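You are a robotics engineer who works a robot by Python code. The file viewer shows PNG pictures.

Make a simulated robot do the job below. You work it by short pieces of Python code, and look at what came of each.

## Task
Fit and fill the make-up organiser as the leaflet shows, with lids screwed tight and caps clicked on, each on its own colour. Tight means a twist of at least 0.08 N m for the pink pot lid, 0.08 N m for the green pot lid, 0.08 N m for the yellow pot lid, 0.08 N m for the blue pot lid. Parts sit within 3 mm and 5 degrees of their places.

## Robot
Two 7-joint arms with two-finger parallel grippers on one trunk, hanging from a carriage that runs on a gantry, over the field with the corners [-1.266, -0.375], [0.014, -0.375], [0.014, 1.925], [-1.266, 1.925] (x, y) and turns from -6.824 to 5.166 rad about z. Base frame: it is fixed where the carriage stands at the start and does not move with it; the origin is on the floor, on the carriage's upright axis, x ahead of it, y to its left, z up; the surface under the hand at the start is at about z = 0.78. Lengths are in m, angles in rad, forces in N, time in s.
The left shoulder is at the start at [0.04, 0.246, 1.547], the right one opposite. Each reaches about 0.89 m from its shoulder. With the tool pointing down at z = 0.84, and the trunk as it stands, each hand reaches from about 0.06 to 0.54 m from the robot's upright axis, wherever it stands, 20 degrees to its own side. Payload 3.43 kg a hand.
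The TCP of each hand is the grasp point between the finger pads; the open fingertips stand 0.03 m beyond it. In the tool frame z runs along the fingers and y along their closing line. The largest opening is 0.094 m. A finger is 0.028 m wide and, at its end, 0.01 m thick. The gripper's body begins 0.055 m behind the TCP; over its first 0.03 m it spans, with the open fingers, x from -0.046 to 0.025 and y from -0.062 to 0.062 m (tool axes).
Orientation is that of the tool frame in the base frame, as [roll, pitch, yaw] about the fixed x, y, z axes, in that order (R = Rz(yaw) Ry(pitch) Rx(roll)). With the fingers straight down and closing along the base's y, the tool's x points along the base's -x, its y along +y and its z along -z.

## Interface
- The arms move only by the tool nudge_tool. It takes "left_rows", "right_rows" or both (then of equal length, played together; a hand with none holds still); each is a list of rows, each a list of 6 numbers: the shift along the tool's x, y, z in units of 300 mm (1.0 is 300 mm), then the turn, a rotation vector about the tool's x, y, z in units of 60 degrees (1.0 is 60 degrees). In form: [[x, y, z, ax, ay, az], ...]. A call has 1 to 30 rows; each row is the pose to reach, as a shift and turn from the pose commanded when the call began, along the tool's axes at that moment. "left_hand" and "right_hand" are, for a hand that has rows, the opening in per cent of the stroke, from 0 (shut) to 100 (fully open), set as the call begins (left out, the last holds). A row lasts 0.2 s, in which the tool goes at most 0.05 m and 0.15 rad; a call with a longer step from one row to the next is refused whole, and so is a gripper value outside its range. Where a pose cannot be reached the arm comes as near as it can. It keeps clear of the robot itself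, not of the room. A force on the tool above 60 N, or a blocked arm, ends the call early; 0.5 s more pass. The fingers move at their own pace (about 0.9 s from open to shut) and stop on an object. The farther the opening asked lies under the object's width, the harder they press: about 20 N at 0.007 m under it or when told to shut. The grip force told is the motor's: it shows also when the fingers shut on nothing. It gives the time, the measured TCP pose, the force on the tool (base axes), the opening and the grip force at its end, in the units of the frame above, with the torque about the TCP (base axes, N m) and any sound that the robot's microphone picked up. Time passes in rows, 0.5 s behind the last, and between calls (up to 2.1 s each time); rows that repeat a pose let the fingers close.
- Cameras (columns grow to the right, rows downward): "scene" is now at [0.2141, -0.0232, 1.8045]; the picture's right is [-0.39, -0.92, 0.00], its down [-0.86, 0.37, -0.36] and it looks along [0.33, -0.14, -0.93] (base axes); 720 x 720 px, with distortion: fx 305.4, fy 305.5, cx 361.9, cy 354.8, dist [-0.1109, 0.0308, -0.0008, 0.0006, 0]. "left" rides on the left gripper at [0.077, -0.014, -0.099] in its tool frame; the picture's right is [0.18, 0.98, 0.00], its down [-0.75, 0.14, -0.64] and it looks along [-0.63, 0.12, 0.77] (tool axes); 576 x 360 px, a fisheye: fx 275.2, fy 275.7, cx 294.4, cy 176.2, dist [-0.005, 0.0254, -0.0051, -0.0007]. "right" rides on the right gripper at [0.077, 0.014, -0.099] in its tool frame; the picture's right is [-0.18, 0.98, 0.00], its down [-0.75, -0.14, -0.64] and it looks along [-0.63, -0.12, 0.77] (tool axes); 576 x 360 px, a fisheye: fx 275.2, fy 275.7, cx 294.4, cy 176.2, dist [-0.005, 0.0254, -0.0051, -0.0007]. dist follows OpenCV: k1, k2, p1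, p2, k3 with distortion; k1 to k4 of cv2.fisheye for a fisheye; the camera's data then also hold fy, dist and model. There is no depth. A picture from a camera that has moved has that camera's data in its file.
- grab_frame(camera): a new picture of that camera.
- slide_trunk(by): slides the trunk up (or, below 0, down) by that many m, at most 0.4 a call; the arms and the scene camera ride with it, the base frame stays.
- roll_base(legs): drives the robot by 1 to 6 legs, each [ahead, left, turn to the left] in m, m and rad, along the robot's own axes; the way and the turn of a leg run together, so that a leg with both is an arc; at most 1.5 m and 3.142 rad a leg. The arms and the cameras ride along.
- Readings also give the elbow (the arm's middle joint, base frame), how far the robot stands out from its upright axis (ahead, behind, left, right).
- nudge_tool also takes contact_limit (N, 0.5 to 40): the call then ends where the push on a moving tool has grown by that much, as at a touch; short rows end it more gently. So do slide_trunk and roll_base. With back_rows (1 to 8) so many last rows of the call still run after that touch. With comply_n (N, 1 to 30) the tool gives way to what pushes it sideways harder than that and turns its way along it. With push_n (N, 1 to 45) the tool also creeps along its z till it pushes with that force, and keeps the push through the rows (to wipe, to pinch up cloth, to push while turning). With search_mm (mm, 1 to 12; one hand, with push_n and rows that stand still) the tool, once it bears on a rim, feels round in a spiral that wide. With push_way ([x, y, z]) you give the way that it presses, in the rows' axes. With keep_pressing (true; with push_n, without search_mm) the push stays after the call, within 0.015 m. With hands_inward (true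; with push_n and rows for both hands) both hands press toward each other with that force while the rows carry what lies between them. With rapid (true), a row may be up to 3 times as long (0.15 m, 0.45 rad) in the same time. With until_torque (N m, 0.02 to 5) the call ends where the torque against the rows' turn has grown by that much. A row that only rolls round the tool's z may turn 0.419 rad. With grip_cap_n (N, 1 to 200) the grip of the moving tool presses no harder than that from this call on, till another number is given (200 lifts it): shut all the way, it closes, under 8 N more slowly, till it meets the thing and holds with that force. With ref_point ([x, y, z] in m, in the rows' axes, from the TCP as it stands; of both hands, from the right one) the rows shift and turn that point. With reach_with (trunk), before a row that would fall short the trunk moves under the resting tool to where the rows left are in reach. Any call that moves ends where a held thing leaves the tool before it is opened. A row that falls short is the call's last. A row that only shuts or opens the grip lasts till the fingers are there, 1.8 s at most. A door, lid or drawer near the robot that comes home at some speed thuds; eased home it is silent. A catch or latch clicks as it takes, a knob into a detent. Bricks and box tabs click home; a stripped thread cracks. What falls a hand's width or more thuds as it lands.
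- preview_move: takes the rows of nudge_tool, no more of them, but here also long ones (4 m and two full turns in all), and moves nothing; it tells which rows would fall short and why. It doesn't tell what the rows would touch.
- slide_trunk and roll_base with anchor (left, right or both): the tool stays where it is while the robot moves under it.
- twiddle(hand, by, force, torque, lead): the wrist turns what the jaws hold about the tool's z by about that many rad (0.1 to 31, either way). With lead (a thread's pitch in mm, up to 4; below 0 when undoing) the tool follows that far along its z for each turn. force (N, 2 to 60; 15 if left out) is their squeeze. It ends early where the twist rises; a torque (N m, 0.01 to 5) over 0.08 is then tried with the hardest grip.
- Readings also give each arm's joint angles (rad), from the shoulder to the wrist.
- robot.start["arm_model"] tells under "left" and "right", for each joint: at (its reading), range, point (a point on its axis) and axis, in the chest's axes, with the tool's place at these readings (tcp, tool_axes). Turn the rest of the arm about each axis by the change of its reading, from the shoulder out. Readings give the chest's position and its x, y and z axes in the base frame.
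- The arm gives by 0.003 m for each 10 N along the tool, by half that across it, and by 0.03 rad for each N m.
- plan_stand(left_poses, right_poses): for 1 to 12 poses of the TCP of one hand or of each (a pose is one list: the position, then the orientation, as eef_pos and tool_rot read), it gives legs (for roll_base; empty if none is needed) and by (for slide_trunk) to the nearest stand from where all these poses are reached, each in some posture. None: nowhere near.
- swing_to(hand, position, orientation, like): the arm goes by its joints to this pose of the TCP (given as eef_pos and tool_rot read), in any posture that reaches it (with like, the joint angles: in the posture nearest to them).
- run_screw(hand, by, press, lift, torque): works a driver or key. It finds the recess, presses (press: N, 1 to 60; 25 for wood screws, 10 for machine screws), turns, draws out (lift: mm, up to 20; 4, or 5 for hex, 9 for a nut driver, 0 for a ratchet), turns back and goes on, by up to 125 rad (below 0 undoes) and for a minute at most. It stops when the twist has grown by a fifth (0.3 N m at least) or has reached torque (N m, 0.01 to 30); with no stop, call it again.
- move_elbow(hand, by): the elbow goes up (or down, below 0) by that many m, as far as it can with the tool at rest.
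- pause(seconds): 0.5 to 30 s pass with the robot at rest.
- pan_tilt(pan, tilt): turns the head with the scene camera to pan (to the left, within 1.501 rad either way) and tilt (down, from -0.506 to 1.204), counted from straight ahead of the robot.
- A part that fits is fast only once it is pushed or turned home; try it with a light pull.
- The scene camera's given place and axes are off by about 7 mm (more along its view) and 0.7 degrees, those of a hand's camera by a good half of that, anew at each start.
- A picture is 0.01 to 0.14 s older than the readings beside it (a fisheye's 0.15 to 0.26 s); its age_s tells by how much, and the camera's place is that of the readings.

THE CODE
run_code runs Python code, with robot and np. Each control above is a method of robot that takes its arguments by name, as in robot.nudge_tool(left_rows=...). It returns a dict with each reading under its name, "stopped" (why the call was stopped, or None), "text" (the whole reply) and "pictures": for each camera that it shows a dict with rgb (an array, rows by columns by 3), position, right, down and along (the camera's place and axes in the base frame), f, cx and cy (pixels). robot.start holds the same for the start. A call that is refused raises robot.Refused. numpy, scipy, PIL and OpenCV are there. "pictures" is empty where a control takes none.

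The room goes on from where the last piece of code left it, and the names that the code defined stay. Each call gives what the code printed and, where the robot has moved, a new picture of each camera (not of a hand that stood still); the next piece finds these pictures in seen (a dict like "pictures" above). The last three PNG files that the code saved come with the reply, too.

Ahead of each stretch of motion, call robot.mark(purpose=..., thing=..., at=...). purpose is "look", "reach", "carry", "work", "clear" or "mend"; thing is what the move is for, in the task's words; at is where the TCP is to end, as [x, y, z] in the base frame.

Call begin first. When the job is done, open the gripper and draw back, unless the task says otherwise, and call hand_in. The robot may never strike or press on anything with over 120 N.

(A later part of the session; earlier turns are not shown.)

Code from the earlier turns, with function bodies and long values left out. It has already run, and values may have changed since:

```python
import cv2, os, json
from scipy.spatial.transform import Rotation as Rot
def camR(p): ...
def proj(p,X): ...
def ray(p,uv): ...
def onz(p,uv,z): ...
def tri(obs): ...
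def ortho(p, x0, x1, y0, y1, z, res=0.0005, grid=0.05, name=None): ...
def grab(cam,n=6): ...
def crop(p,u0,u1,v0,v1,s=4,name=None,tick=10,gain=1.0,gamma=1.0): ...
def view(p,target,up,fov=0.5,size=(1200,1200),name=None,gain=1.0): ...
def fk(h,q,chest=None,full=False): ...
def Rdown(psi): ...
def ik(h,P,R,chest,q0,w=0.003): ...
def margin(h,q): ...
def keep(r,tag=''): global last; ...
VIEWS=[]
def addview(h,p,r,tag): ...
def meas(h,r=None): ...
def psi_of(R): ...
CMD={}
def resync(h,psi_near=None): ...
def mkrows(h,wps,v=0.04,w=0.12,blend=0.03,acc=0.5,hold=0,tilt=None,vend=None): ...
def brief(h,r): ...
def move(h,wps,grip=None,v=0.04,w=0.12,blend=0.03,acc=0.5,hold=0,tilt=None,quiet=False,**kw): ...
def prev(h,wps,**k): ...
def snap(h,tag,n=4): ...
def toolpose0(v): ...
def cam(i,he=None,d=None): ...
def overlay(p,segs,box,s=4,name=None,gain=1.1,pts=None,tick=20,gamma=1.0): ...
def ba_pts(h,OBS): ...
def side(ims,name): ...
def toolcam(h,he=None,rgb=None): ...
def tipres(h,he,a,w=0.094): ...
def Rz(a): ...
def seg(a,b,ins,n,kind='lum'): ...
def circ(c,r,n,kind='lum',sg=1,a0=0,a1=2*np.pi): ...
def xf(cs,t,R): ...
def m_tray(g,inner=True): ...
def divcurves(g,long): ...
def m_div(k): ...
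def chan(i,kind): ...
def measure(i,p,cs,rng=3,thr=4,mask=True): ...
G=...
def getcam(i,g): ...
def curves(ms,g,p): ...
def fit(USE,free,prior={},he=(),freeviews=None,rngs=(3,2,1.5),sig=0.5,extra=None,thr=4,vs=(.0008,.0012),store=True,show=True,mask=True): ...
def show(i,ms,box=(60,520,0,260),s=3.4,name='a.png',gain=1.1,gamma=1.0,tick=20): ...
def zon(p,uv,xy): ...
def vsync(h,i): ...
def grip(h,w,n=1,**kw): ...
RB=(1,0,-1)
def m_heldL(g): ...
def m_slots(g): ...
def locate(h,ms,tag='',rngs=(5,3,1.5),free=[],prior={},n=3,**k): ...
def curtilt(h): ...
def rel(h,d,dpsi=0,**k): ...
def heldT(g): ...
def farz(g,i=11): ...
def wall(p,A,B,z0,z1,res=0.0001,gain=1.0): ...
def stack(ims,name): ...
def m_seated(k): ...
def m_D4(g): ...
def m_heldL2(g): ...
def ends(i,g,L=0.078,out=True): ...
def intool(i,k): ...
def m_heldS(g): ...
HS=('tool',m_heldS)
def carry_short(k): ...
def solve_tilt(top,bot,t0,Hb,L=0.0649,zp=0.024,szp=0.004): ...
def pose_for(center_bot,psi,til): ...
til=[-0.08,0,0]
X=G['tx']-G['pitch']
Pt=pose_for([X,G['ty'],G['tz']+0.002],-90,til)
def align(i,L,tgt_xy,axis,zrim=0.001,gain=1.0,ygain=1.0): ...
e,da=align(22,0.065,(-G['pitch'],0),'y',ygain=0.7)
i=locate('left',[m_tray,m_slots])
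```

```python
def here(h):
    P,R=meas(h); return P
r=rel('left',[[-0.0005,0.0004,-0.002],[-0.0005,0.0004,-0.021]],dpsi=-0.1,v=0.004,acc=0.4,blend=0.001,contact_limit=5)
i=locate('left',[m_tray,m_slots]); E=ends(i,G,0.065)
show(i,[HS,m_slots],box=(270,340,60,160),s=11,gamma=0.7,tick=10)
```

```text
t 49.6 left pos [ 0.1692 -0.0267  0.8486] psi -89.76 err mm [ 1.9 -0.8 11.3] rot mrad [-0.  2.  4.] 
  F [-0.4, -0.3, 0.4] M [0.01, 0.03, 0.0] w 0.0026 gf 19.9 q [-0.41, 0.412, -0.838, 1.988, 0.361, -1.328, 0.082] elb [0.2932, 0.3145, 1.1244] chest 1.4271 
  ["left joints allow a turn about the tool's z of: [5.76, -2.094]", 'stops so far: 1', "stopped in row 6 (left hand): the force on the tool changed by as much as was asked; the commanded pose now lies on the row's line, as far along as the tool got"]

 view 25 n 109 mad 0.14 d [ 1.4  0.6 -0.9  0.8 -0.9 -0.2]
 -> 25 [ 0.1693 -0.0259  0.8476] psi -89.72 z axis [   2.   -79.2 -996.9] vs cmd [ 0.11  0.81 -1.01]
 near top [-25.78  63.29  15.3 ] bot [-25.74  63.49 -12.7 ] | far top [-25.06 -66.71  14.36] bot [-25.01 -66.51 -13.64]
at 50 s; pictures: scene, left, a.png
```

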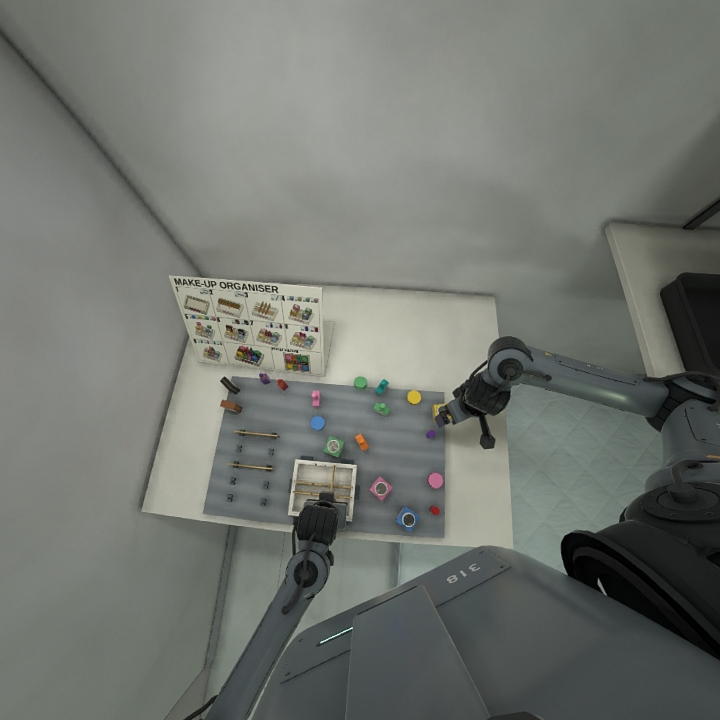

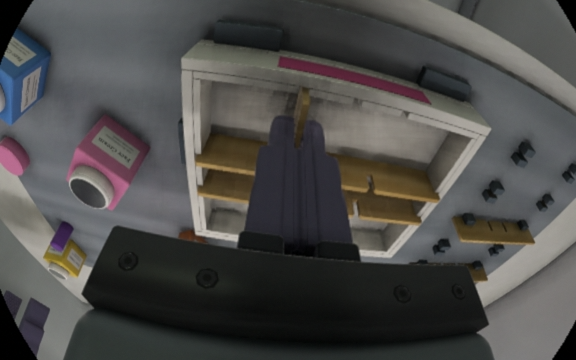

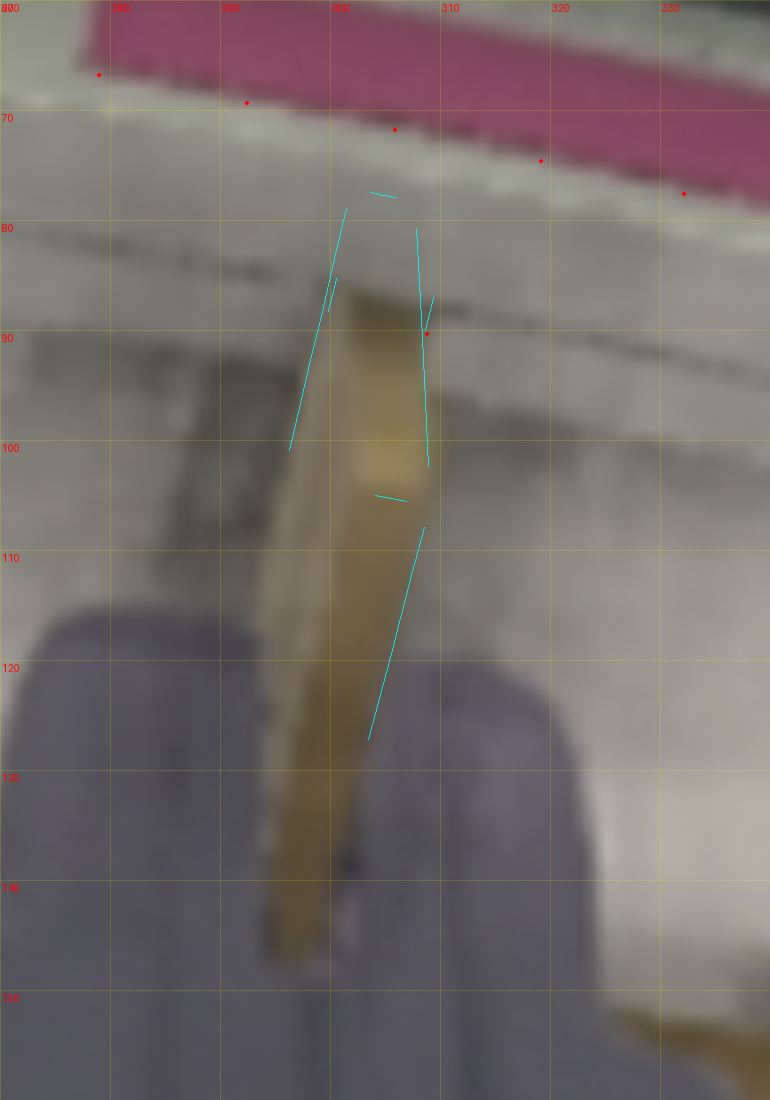

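```python
r=rel('left',[[-0.0004,0.0013,-0.001],[-0.0004,0.0016,-0.012]],dpsi=-0.15,v=0.003,acc=0.5,blend=0.0007,contact_limit=7,tilt=curtilt('left')+[0.01,0,0])
i=locate('left',[m_tray,m_slots]); E=ends(i,G,0.065)
show(i,[HS,m_slots],box=(270,340,60,160),s=11,gamma=0.7,tick=10)
```

```text
t 51.6 left pos [ 0.169  -0.0262  0.8411] psi -90.16 err mm [ 0.2 -1.1  4.5] rot mrad [-1. -1. -4.] 
  F [1.0, -2.0, 0.4] M [0.04, 0.0, 0.0] w 0.0026 gf 20.2 q [-0.419, 0.393, -0.815, 1.96, 0.339, -1.316, 0.072] elb [0.2882, 0.317, 1.1244] chest 1.4271 
  ["left joints allow a turn about the tool's z of: [5.76, -1.92]", 'stops so far: 1', "stopped in row 7 (left hand): the force on the tool changed by as much as was asked; the commanded pose now lies on the row's line, as far along as the tool got"]

 view 26 n 91 mad 0.11 d [ 0.8  0.  -1.7  0.1 -0.3 -0.3]
 -> 26 [ 0.169  -0.0258  0.8393] psi -90.16 z axis [-4.000e-01 -7.080e+01 -9.975e+02] vs cmd [ 0.04  0.39 -1.81]
 near top [-25.86  63.51   7.22] bot [-25.87  63.95 -20.77] | far top [-26.17 -66.47   5.19] bot [-26.17 -66.04 -22.81]
at 52 s; pictures: scene, left, a.png
```

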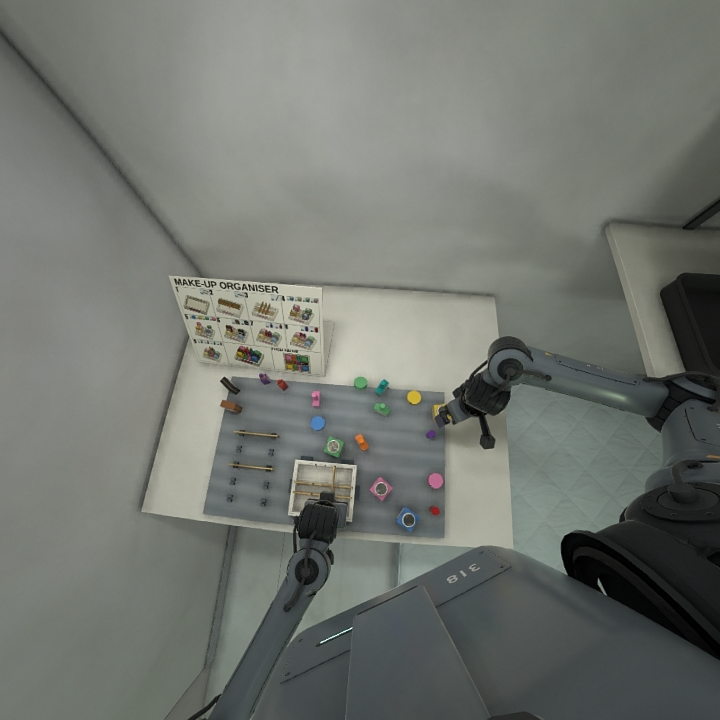

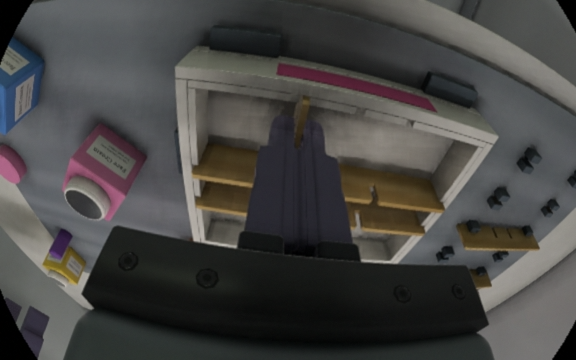

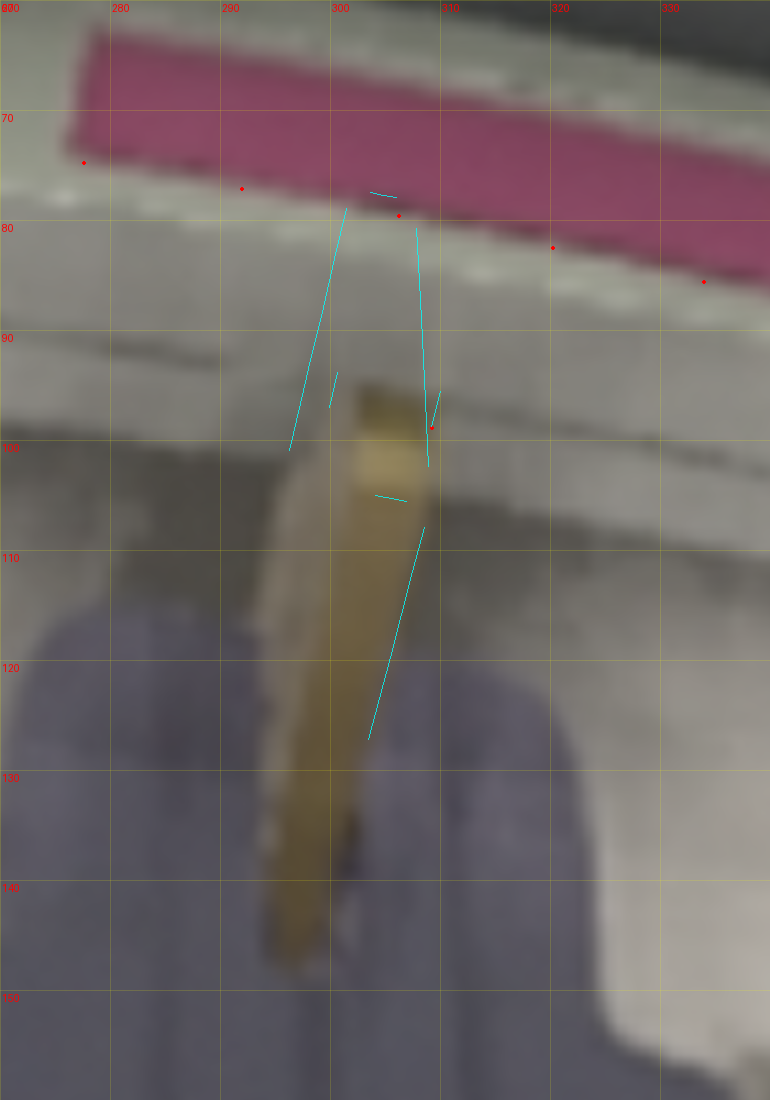

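```python
def m_tray(g,inner=True):
    ax,ay,bx,by=g['ax'],g['ay'],g['bx'],g['by']; cs=[]
    for s in (1,-1):
        cs+=[seg([s*ax,-ay+.003,0],[s*ax,ay-.003,0],[-s,0,0],24)]
        if s<0: cs+=[seg([-ax+.003,s*ay,0],[ax-.003,s*ay,0],[0,-s,0],28)]
        else: cs+=[seg([u*.047,ay,0],[u*(ax-.003),ay,0],[0,-1,0],6) for u in (1,-1)]
        if inner:
          for u in (1,-1):
            cs+=[seg([s*bx,u*.024,0],[s*bx,u*(by-.003),0],[s,0,0],8),seg([u*.034,s*by,0],[u*(bx-.003),s*by,0],[0,s,0],10)]
    return xf(cs,[g['tx'],g['ty'],g['tz']],Rz(g['ta']))
fit({26:[m_tray]},[],rngs=(3,1.5),vs=(.0015,.0015)); E=ends(26,G,0.065)
vsync('left',26)
robot.mark(purpose='clear',thing='first short divider',at=[X,-0.025,0.88])
r=grip('left',0.014)
def reach_short(k,name):
    tgt=[G['d%dx'%k]-0.033,G['d%dy'%k],0.8265]; c=CMD['left']['P']
    robot.mark(purpose='reach',thing=name,at=tgt)
    return move('left',[(c[0],c[1],0.872,-90),(c[0]+0.01,c[1],0.885,-86),(tgt[0],tgt[1],0.882,0),(*tgt,0)],v=0.035,w=0.14,blend=[0.01,0.012,0.02])
r=reach_short(3,'second short divider')
DVr=[m_div(k) for k in (3,5)]
i=locate('left',DVr); print(intool(i,3)*1e3)
show(i,DVr,box=(0,460,0,240),s=3.4)
```

```text
view 26 n 96 mad 0.11 d [ 0.8  1.7 -1.7  0.  -0.3 -0.8]
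 near top [-25.83  65.18   7.24] bot [-25.84  65.61 -20.76] | far top [-26.21 -64.81   5.22] bot [-26.21 -64.37 -22.78]
vsync [ 0.1  2.1 -1.8] [ 0.1  0.7 -0.6]
t 52.6 left pos [ 0.1677 -0.0236  0.8417] psi -90.16 err mm [-1.4  0.5  2.4] rot mrad [-0. -1.  1.] 
  F [0.0, -0.1, 0.0] M [0.01, 0.01, 0.01] w 0.0144 gf 0.1 q [-0.421, 0.394, -0.817, 1.96, 0.339, -1.316, 0.072] elb [0.2847, 0.3149, 1.1266] chest 1.4272 
  ["left joints allow a turn about the tool's z of: [5.76, -1.92]", 'stops so far: 1']
t 56.2 left pos [ 0.3692 -0.1027  0.8303] psi 0.26 err mm [-2.3 -0.1  3.8] rot mrad [-1.  6.  5.] 
  F [-2.2, 3.4, 12.0] M [0.11, 0.15, 0.0] w 0.0144 gf 0.1 q [-0.213, -0.079, -0.089, 1.674, 0.723, -1.436, 0.45] elb [0.1962, 0.1869, 1.0908] chest 1.4275 
  ["left joints allow a turn about the tool's z of: [6.109, -0.698]", 'stops so far: 1']

 view 27 n 52 mad 0.07 d [ 1.  -0.1 -1.   0.2 -0.1 -0.2]
 -> 27 [ 0.3705 -0.1026  0.8289] psi 0.25 z axis [-6.8e+00 -3.0e-01 -1.0e+03] vs cmd [-0.95 -0.07  2.41]
[-34.05308918  -0.0735379   14.66130387]
at 56 s; pictures: scene, left, a.png
```

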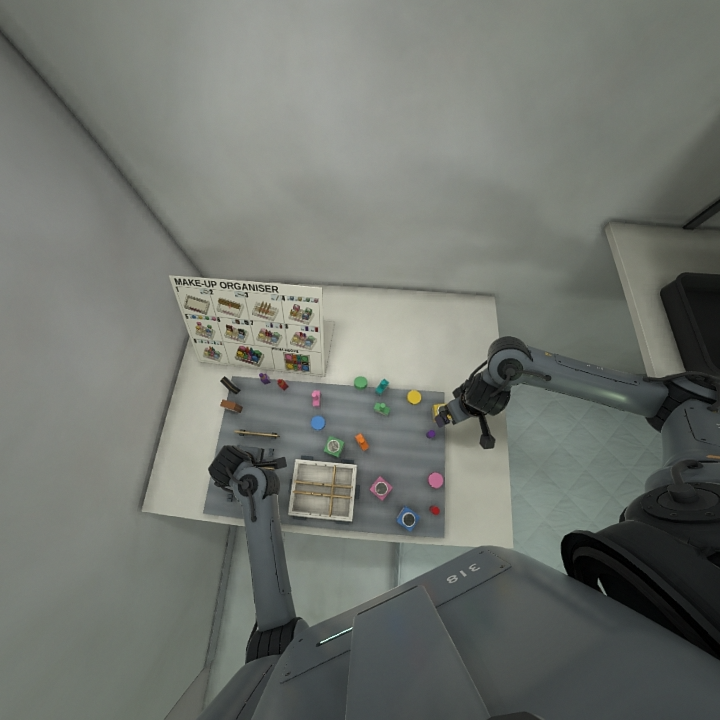

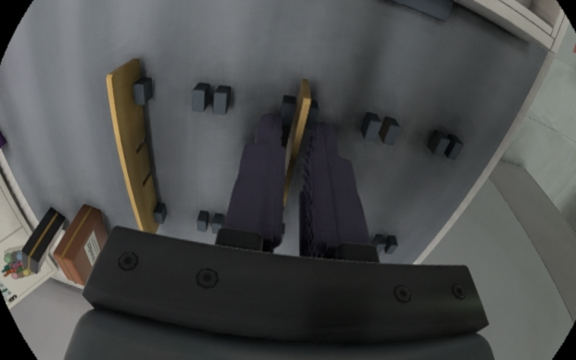

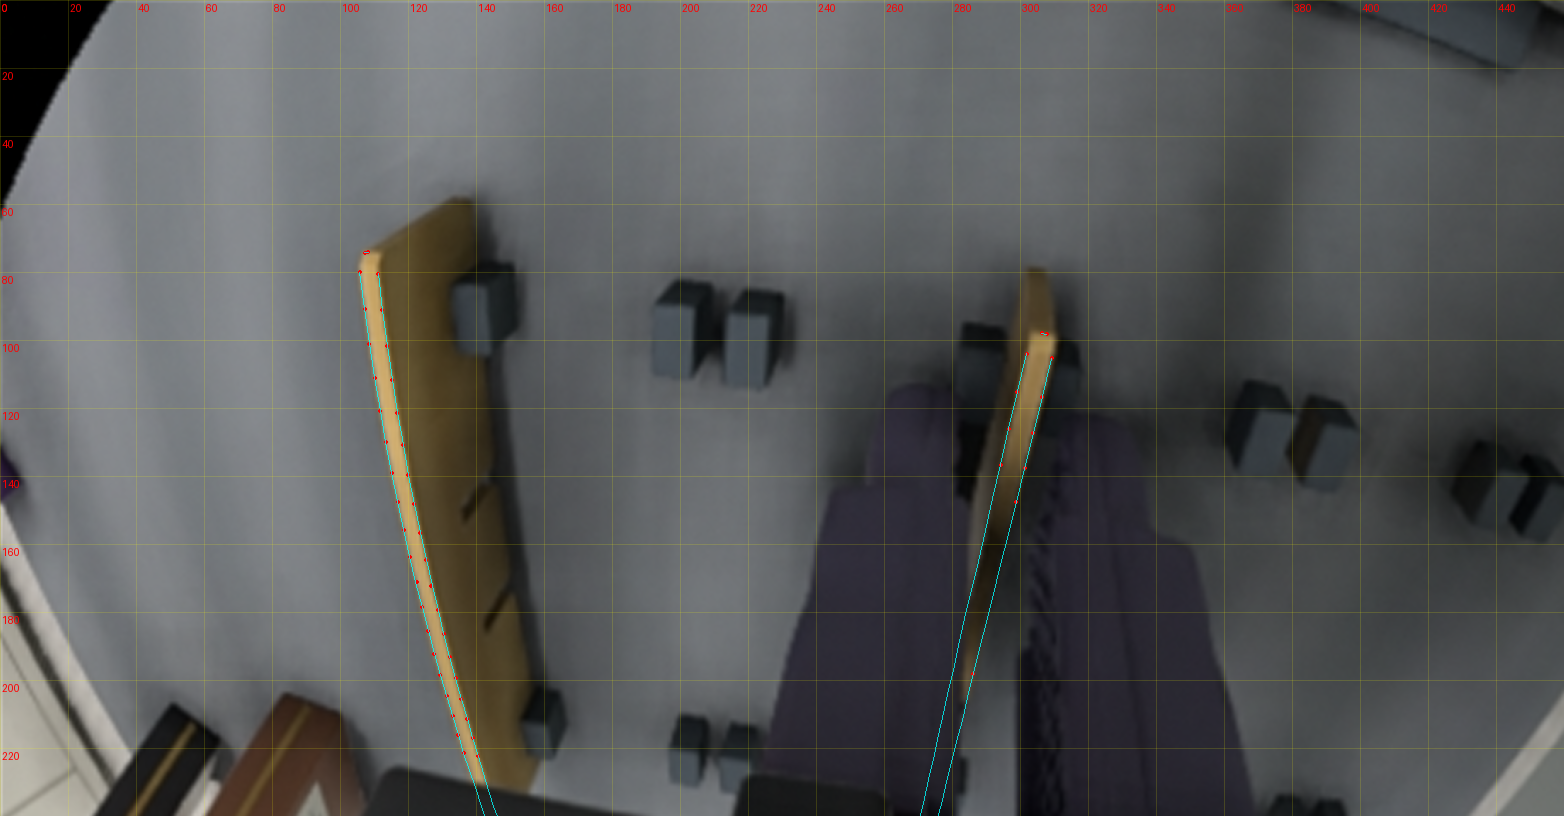

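```python
r=rel('left',[0.0005,0,0.0035],dpsi=-0.1,v=0.004)
i=locate('left',DVr); t=intool(i,3); print(t*1e3)
```

```text
t 57.1 left pos [ 0.3709 -0.1018  0.8293] psi 0.32 err mm [-1.1  0.8 -0.7] rot mrad [1. 4. 7.] 
  F [-0.5, 1.4, -0.3] M [0.01, 0.0, 0.01] w 0.0144 gf 0.2 q [-0.213, -0.073, -0.089, 1.677, 0.723, -1.44, 0.45] elb [0.1975, 0.1881, 1.0911] chest 1.4271 
  ["left joints allow a turn about the tool's z of: [6.109, -0.873]", 'stops so far: 1']

 view 28 n 53 mad 0.07 d [ 0.1 -0.9 -0.7  0.2 -0.4 -1.1]
 -> 28 [ 0.3711 -0.103   0.8291] psi 0.24 z axis [-4.3e+00  7.0e-01 -1.0e+03] vs cmd [-0.9  -0.43 -0.87]
[-33.46631162   0.28324011  14.97450886]
at 57 s; pictures: scene
```

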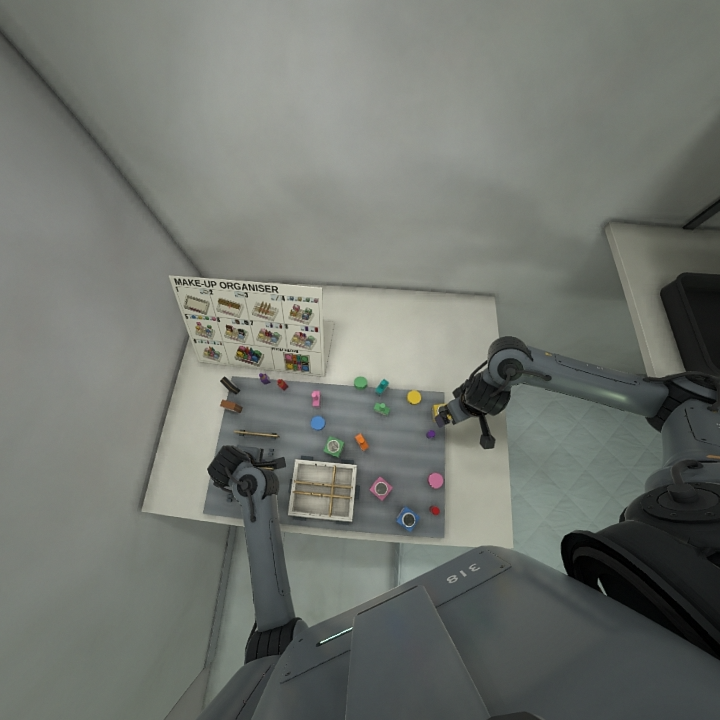

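```python
t0=t*[1,0,1]; G.update(hx=t0[0],hz=t0[2],hy=0,ha=0,hp=0)
r=grip('left',0.0)
vsync('left',28)
def carry_short(k,name):
    x0,y0=CMD['left']['P'][:2]; X=G['tx']+k*G['pitch']; Y=G['ty']-G['hx']; Z=G['tz']+0.007+0.005+G['H']+G['hz']
    robot.mark(purpose='carry',thing=name,at=[X,Y,Z-0.033])
    return move('left',[(x0,y0,0.872,0),(x0-0.01,y0,0.897,-3),(X,Y,0.897,-90),(X,Y,Z,-90)],v=0.035,w=0.14,blend=[0.01,0.015,0.012],acc=0.3)
r=carry_short(0,'second short divider')
i=locate('left',[m_tray,m_slots]); E=ends(i,G,0.065)
side([crop(VIEWS[28]['p'],270,340,60,160,s=11,gamma=0.7),show(i,[HS,m_slots],box=(270,340,60,160),s=11,gamma=0.7,name=None,tick=10)],'a.png')
```

```text
t 57.9 left pos [ 0.3698 -0.1027  0.8312] psi 0.32 err mm [-2.2 -0.1  1.2] rot mrad [1. 4. 7.] 
  F [-0.7, -0.3, 0.7] M [0.01, 0.01, 0.02] w 0.0025 gf 20.2 q [-0.213, -0.073, -0.093, 1.677, 0.724, -1.438, 0.452] elb [0.1975, 0.1881, 1.0911] chest 1.4272 
  ["left joints allow a turn about the tool's z of: [6.109, -0.873]", 'stops so far: 1']
vsync [-0.9 -0.4 -0.9] [0.7 4.3 5.9]
t 61.8 left pos [ 0.1958 -0.0276  0.8735] psi -89.93 err mm [0.8 1.5 3. ] rot mrad [ 3. -2.  1.] 
  F [0.2, 0.1, -0.7] M [0.02, -0.03, 0.0] w 0.0025 gf 20.3 q [-0.438, 0.372, -0.705, 2.053, 0.304, -1.484, 0.002] elb [0.2804, 0.3153, 1.1213] chest 1.4272 
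  ["left joints allow a turn about the tool's z of: [4.363, -4.014]", 'stops so far: 1']

 view 29 n 165 mad 0.12 d [-0.   2.1 -1.9 -0.   0.6 -2.4]
 -> 29 [ 0.1953 -0.026   0.8713] psi -90.02 z axis [    1.3     2.5 -1000. ] vs cmd [0.36 3.11 0.81]
 near top [ 0.36 68.15 40.89] bot [ 0.4  68.22 12.89] | far top [  0.38 -61.85  40.56] bot [  0.42 -61.78  12.56]
at 62 s; pictures: scene, left, a.png
```

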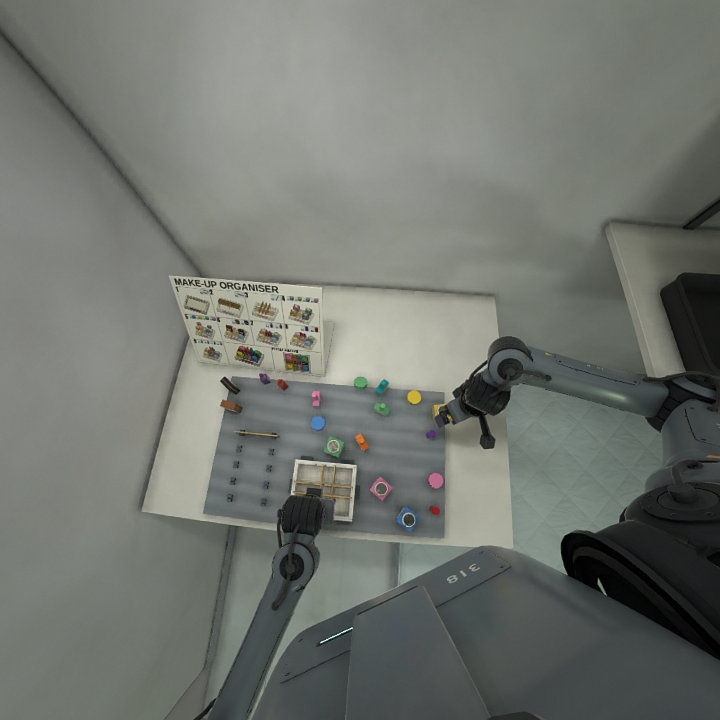

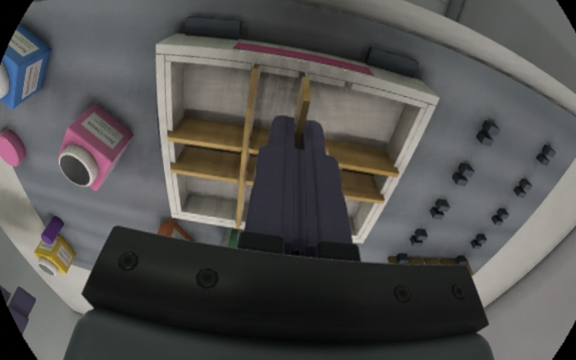

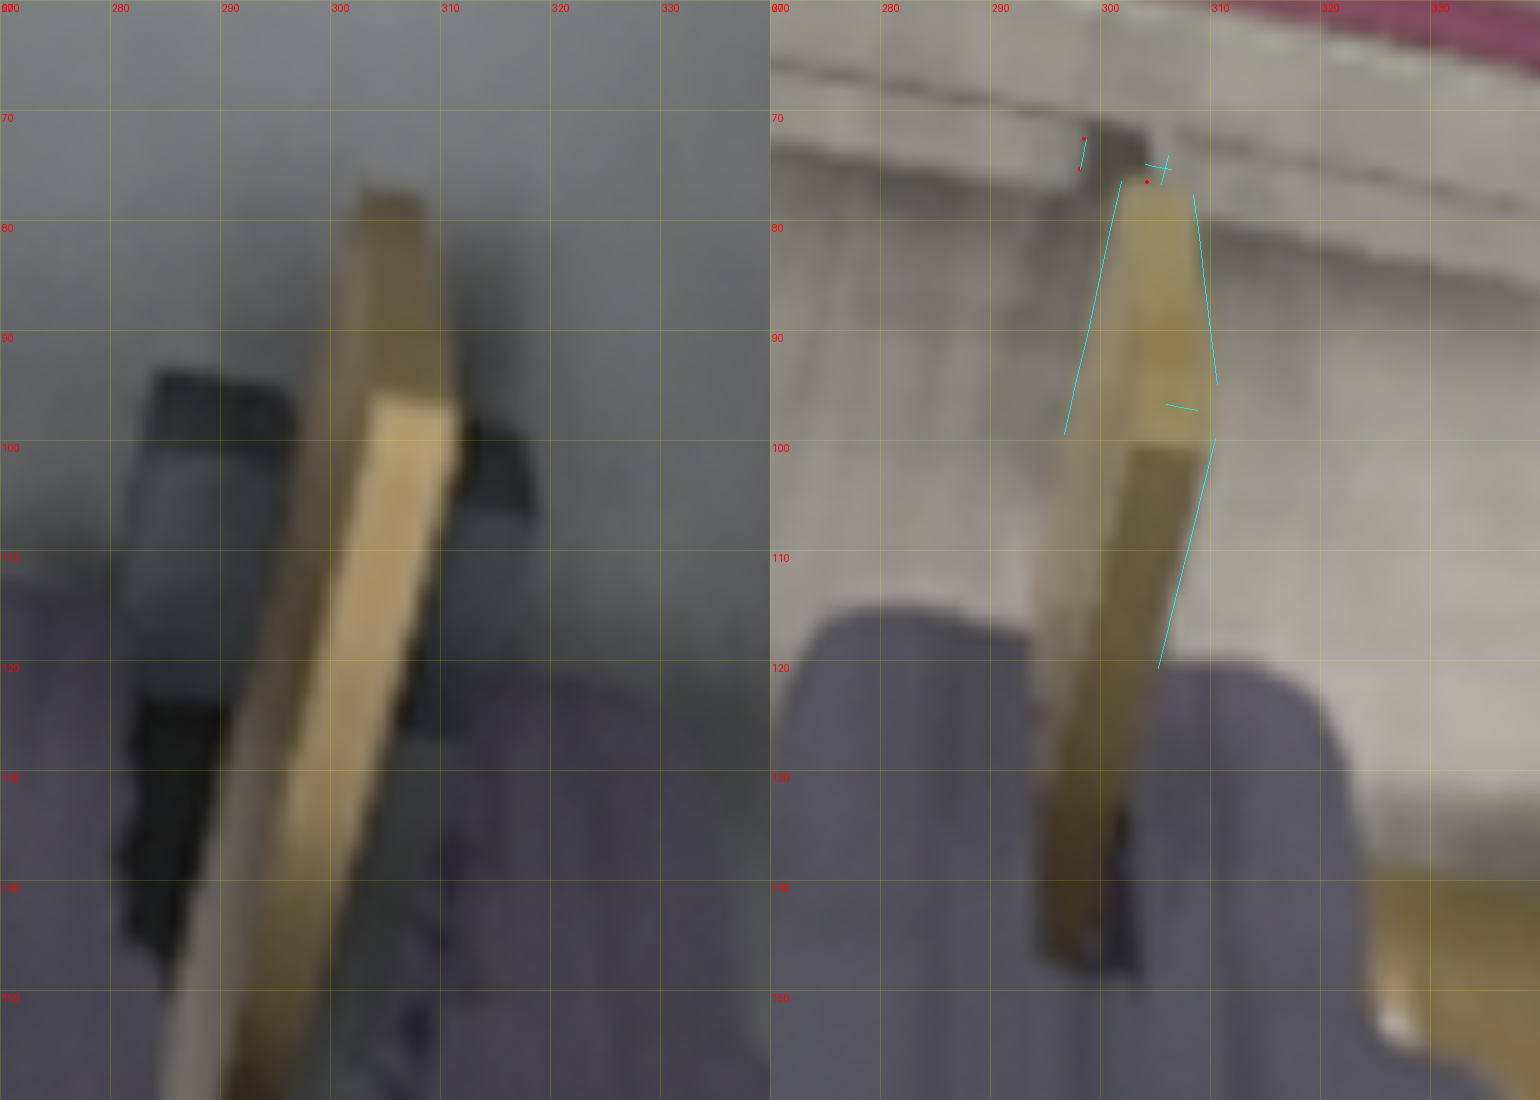

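```python
def chimg(i,kind,box,s,lo,hi):
    u0,u1,v0,v1=box; a=chan(i,kind).astype(np.float32); a=np.clip((a-lo)/(hi-lo),0,1)*255
    p=dict(VIEWS[i]['p']); p['rgb']=np.repeat(a[...,None],3,2); return crop(p,u0,u1,v0,v1,s=s,tick=10)
side([chimg(28,RB,(285,325,65,140),14,-10,70),chimg(29,RB,(285,325,65,140),14,5,70)],'a.png')
G.update(s1x=G['tx']-G['pitch'],s1y=G['ty'],s1a=np.pi/2,sz=G['tz']+0.0068)
def m_sseated(k): return lambda g: xf(divcurves(g,False),[g['s%dx'%k],g['s%dy'%k],g['sz']],Rz(g['s%da'%k]))
side([show(29,[m_sseated(1)],box=(235,275,50,110),s=18,gamma=0.7,name=None,tick=10),show(29,[m_sseated(1)],box=(220,260,180,240),s=18,gamma=0.7,name=None,tick=10)],'b.png')
```

```text
at 62 s; pictures: a.png, b.png
```

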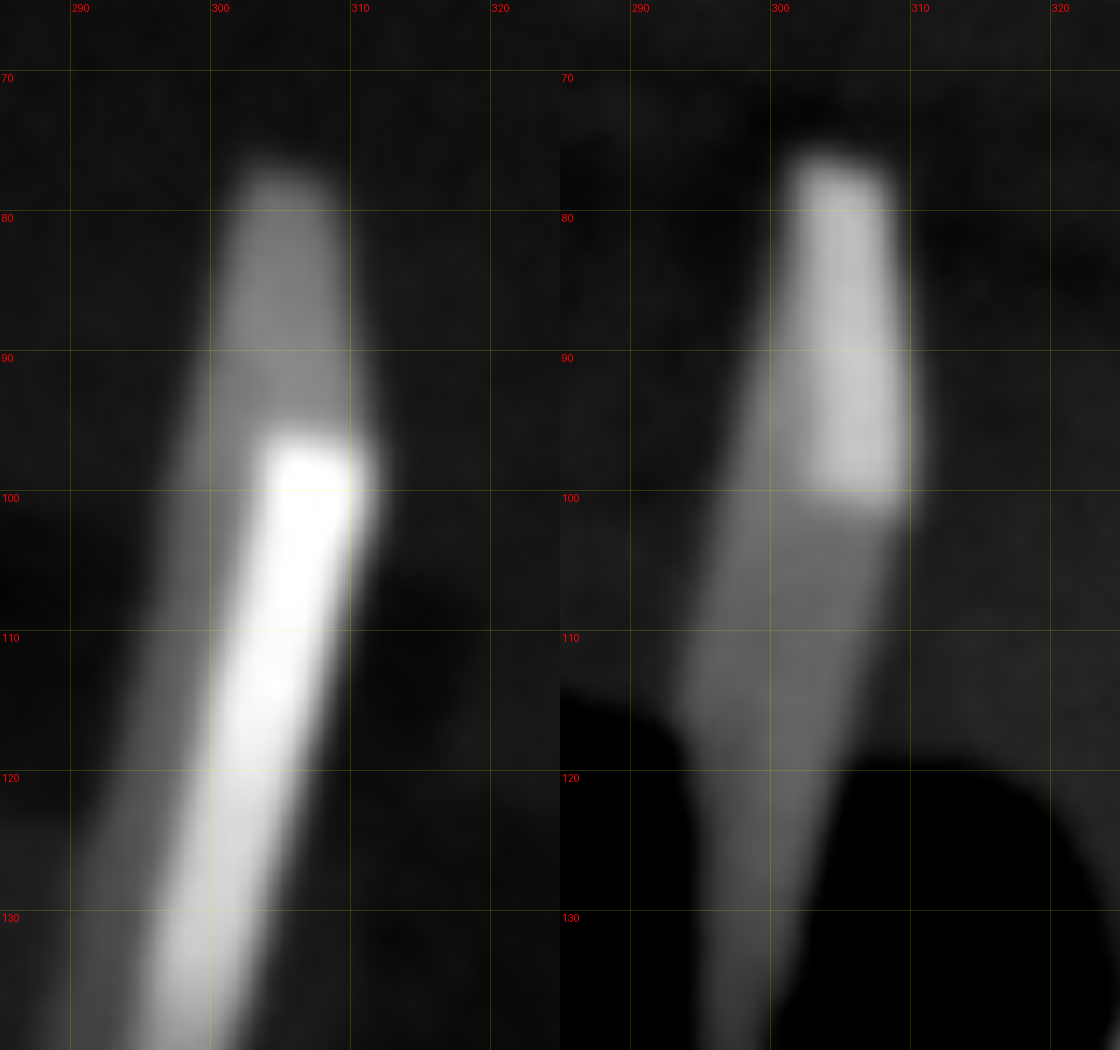

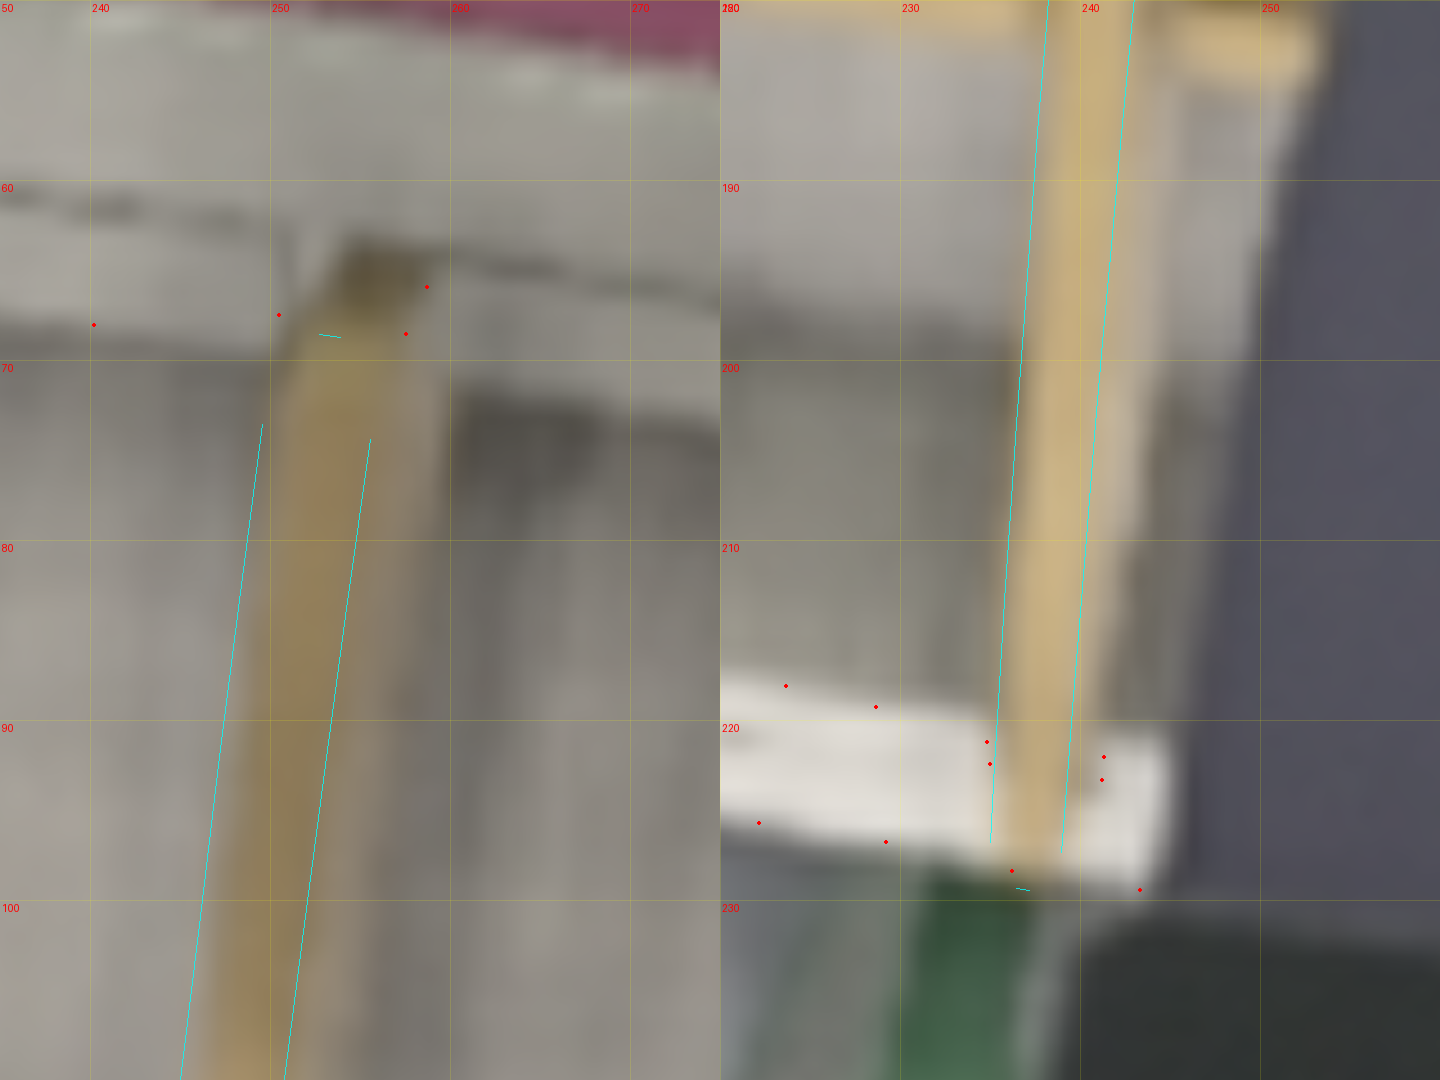

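```python
e,da=align(29,0.065,(0,0),'y',ygain=0.0)
r=rel('left',[[e[0],e[1],-0.003],e],v=0.004,blend=0.001,contact_limit=4)
i=locate('left',[m_tray,m_slots]); E=ends(i,G,0.065)
```

```text
correct mm [ -0.41  -3.22 -11.56] deg -0.00
t 63.2 left pos [ 0.1943 -0.032   0.8614] psi -89.93 err mm [-0.2  0.3  2.5] rot mrad [ 1. -2.  1.] 
  F [-0.2, -0.1, 0.7] M [-0.05, 0.01, 0.02] w 0.0025 gf 19.7 q [-0.436, 0.346, -0.691, 2.009, 0.295, -1.456, -0.01] elb [0.2725, 0.3108, 1.122] chest 1.4272 
  ["left joints allow a turn about the tool's z of: [5.76, -3.142]", 'stops so far: 1']

 view 30 n 151 mad 0.12 d [ 1.8  2.1 -0.5 -0.1  0.6 -1.4]
 -> 30 [ 0.1959 -0.0299  0.8604] psi -90.05 z axis [ 1.5e+00  4.0e-01 -1.0e+03] vs cmd [1.35 2.46 1.45]
 near top [ 0.96 64.25 29.89] bot [ 1.   64.26  1.89] | far top [  0.92 -65.75  29.85] bot [  0.96 -65.74   1.85]
at 63 s; pictures: scene, left
```

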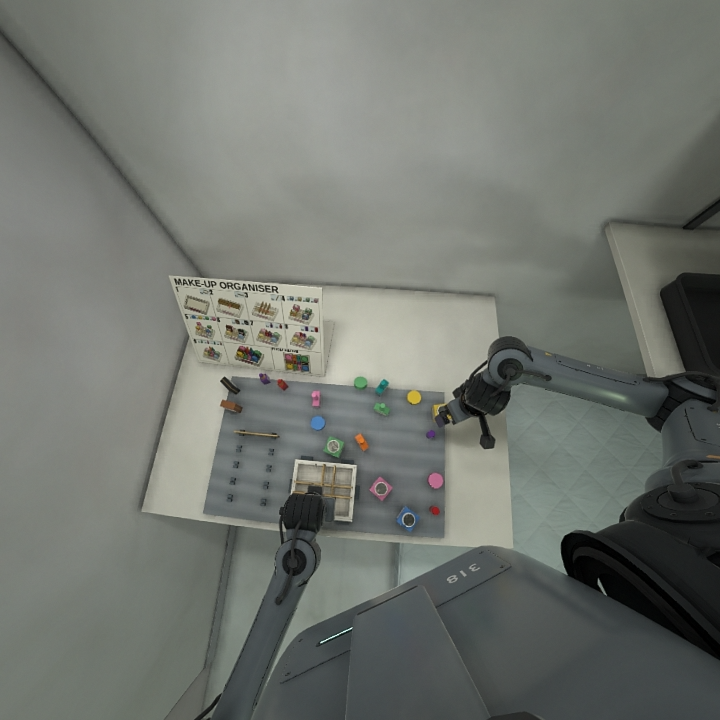

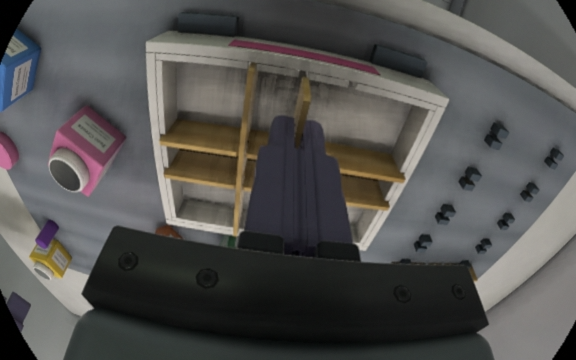

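```python
e,da=align(30,0.065,(0,0),'y',ygain=0.0,zrim=0.0008)
r=rel('left',e,v=0.004)
i=locate('left',[m_tray,m_slots]); E=ends(i,G,0.065)
if max(abs(E[1,0]),abs(E[3,0]))<0.0005:
    e,da=align(i,0.065,(0,0),'y',ygain=0.0)
    robot.mark(purpose='work',thing='second short divider into its slots',at=[G['tx'],-0.029,0.837])
    r=rel('left',[[e[0]*.5,e[1]*.5,-0.001],[e[0]*.5,e[1]*.5,-0.026]],v=0.005,acc=0.3,blend=0.0005,contact_limit=5)
    i=locate('left',[m_tray]); E=ends(i,G,0.065)
```

```text
correct mm [-0.98  0.74 -1.05] deg 0.00
t 63.9 left pos [ 0.192  -0.0304  0.8587] psi -89.93 err mm [-1.6  1.2  0.8] rot mrad [ 1. -2.  1.] 
  F [-0.9, -0.6, -0.2] M [-0.02, -0.02, -0.01] w 0.0025 gf 20.3 q [-0.435, 0.349, -0.698, 2.007, 0.297, -1.452, -0.005] elb [0.2751, 0.3135, 1.1227] chest 1.4272 
  ["left joints allow a turn about the tool's z of: [5.76, -3.142]", 'stops so far: 1']

 view 31 n 147 mad 0.12 d [ 2.8  0.6  0.4 -2.9  1.1  0.3]
 -> 31 [ 0.1956 -0.0299  0.859 ] psi -89.90 z axis [    1.     -1.8 -1000. ] vs cmd [2.05 1.63 1.17]
 near top [ 0.6  64.13 28.5 ] bot [ 0.62 64.08  0.5 ] | far top [  0.88 -65.87  28.73] bot [  0.9  -65.92   0.73]
at 64 s; pictures: scene
```

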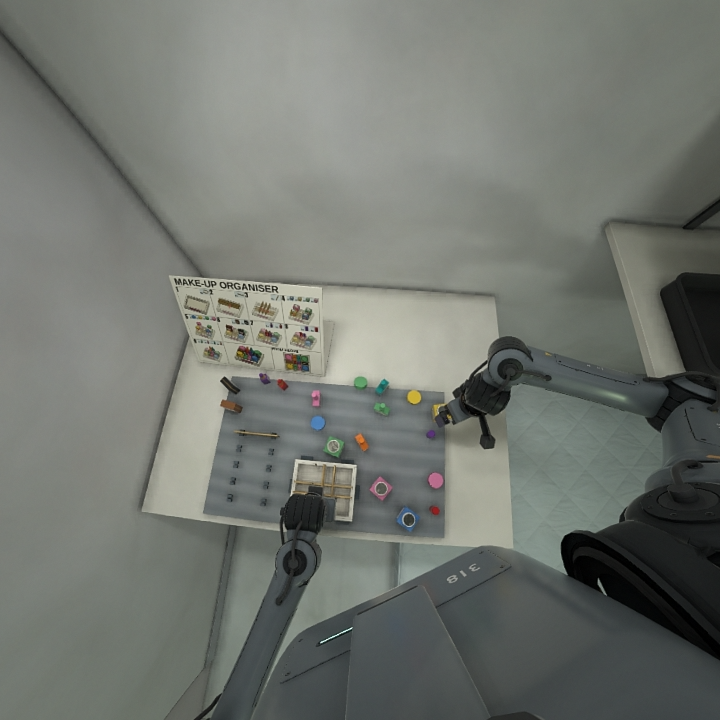

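```python
def flow(i,j,u,v,z,w=12):
    a=chan(i,'lum').astype(np.float32); b=chan(j,'lum').astype(np.float32)
    X=onz(cam(i),np.array([u,v],float),z); u2=proj(cam(j),X)
    q,st,er=cv2.calcOpticalFlowPyrLK(a.clip(0,255).astype(np.uint8),b.clip(0,255).astype(np.uint8),np.float32([[u,v]]),np.float32([u2]),winSize=(2*w+1,2*w+1),maxLevel=0,flags=cv2.OPTFLOW_USE_INITIAL_FLOW)
    return np.round((onz(cam(j),q[0].astype(float),z)-X)[:2]*1e3,2)
for a,b in ((29,30),(30,31)):
    print(a,b)
    for X in ([0.355,-0.012,0.795],[0.355,-0.057,0.795],[0.355,-0.103,0.795],[0.455,-0.057,0.795],[G['tx']+.05,G['ty']+.08,0.794],[G['tx']-.05,G['ty']+.08,0.794],[G['tx']-.08,G['ty']+.067,.8155],[G['tx']+.08,G['ty']+.067,.8155],[G['tx']-.08,G['ty']-.067,.8155]):
        u,v=proj(cam(a),X); print(np.round(X,3),np.round([u,v]),flow(a,b,u,v,X[2]))
show(31,[HS,m_slots],box=(270,340,60,160),s=11,gamma=0.7,tick=10)
```

```text
29 30
[ 0.355 -0.012  0.795] [488. 135.] [-0.03 -0.29]
[ 0.355 -0.057  0.795] [463. 176.] [-0.05 -0.21]
[ 0.355 -0.103  0.795] [438. 212.] [ 0.21 -0.26]
[ 0.455 -0.057  0.795] [524. 190.] [ 0.19 -0.26]
[0.245 0.017 0.794] [385.  59.] [ 5.65 -0.37]
[0.145 0.017 0.794] [224.  27.] [-7.41 -0.42]
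[0.115 0.004 0.816] [163.  52.] [-0.08  0.08]
[0.275 0.004 0.816] [430. 102.] [-0.01  0.07]
[ 0.115 -0.13   0.816] [176. 214.] [-0.23  0.08]
30 31
[ 0.355 -0.012  0.795] [497. 138.] [-0.27  0.18]
[ 0.355 -0.057  0.795] [470. 180.] [-0.41  0.36]
[ 0.355 -0.103  0.795] [444. 217.] [-0.35  0.48]
[ 0.455 -0.057  0.795] [531. 194.] [-0.76  0.36]
[0.245 0.017 0.794] [391.  57.] [-1.62  0.01]
[0.145 0.017 0.794] [219.  23.] [0.93 0.05]
[0.115 0.004 0.816] [153.  50.] [-0.18  0.01]
[0.275 0.004 0.816] [440. 104.] [0.14 0.09]
[ 0.115 -0.13   0.816] [171. 221.] [0.08 0.04]
at 64 s; pictures: a.png
```

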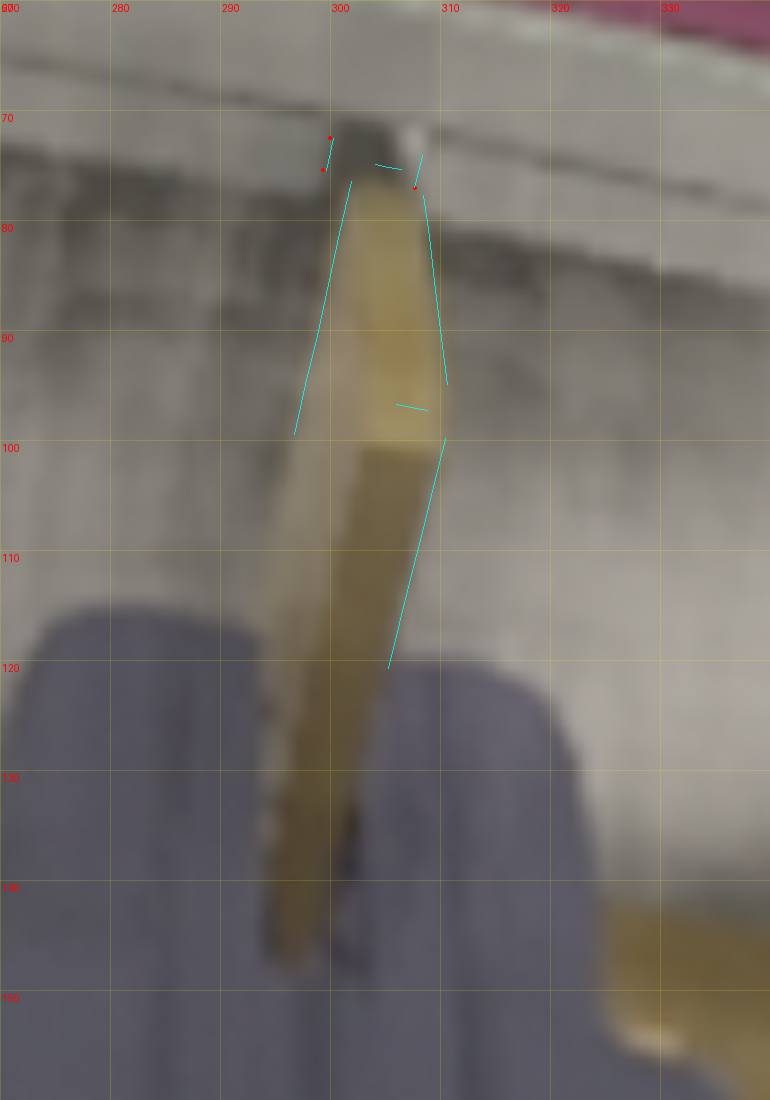

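```python
r=rel('left',[-0.0007,0.0007,0],v=0.004)
i=locate('left',[m_tray,m_slots]); E=ends(i,G,0.065)
def push_short(i,k,name):
    E=ends(i,G,0.065,out=False); X=k*G['pitch']
    if max(abs(E[1,0]-X),abs(E[3,0]-X))<0.00055:
        e,da=align(i,0.065,(X,0),'y',ygain=0.0)
        robot.mark(purpose='work',thing=name+' into its slots',at=[G['tx']+X,-0.029,0.837])
        r=rel('left',[[e[0]*.5,e[1]*.5,-0.001],[e[0]*.5,e[1]*.5,-0.026]],v=0.005,acc=0.3,blend=0.0005,contact_limit=5)
        i=locate('left',[m_tray]); E=ends(i,G,0.065)
    return i
i=push_short(i,0,'second short divider')
```

```text
t 64.4 left pos [ 0.1947 -0.0301  0.8589] psi -89.93 err mm [1.8 0.8 1. ] rot mrad [ 3. -2.  1.] 
  F [0.6, -1.4, -1.0] M [-0.01, 0.0, 0.0] w 0.0025 gf 20.0 q [-0.438, 0.351, -0.696, 2.007, 0.297, -1.45, -0.005] elb [0.2745, 0.3121, 1.1211] chest 1.4272 
  ["left joints allow a turn about the tool's z of: [5.76, -2.967]", 'stops so far: 1']

 view 32 n 142 mad 0.13 d [ 1.1  0.6 -1.1 -0.9  0.7 -0.5]
 -> 32 [ 0.1949 -0.0291  0.8582] psi -90.03 z axis [    1.2     1.1 -1000. ] vs cmd [2.06 1.74 0.32]
 near top [-2.000e-02  6.499e+01  2.775e+01] bot [ 2.000e-02  6.502e+01 -2.500e-01] | far top [-3.000e-02 -6.501e+01  2.760e+01] bot [ -0.   -64.98  -0.4 ]
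correct mm [-0.01 -0.02  1.4 ] deg 0.00
t 66.6 left pos [ 0.1946 -0.0293  0.8396] psi -89.93 err mm [1.7 1.6 7.7] rot mrad [ 1. -2.  1.] 
  F [-0.3, 0.5, 0.1] M [0.03, 0.0, 0.0] w 0.0025 gf 20.3 q [-0.445, 0.319, -0.672, 1.943, 0.279, -1.398, -0.019] elb [0.2659, 0.3085, 1.121] chest 1.4272 
  ["left joints allow a turn about the tool's z of: [5.76, -2.269]", 'stops so far: 1', "stopped in row 8 (left hand): the force on the tool changed by as much as was asked; the commanded pose now lies on the row's line, as far along as the tool got"]

 view 33 n 93 mad 0.13 d [ 0.5  1.7 -1.7  0.  -0.4 -1. ]
 -> 33 [ 0.1944 -0.0282  0.8376] psi -90.02 z axis [    1.2     1.4 -1000. ] vs cmd [-0.19  1.14 -1.96]
 near top [-0.54 65.95  7.19] bot [ -0.51  65.99 -20.81] | far top [ -0.52 -64.05   7.01] bot [ -0.49 -64.01 -20.99]
at 67 s; pictures: scene, left
```

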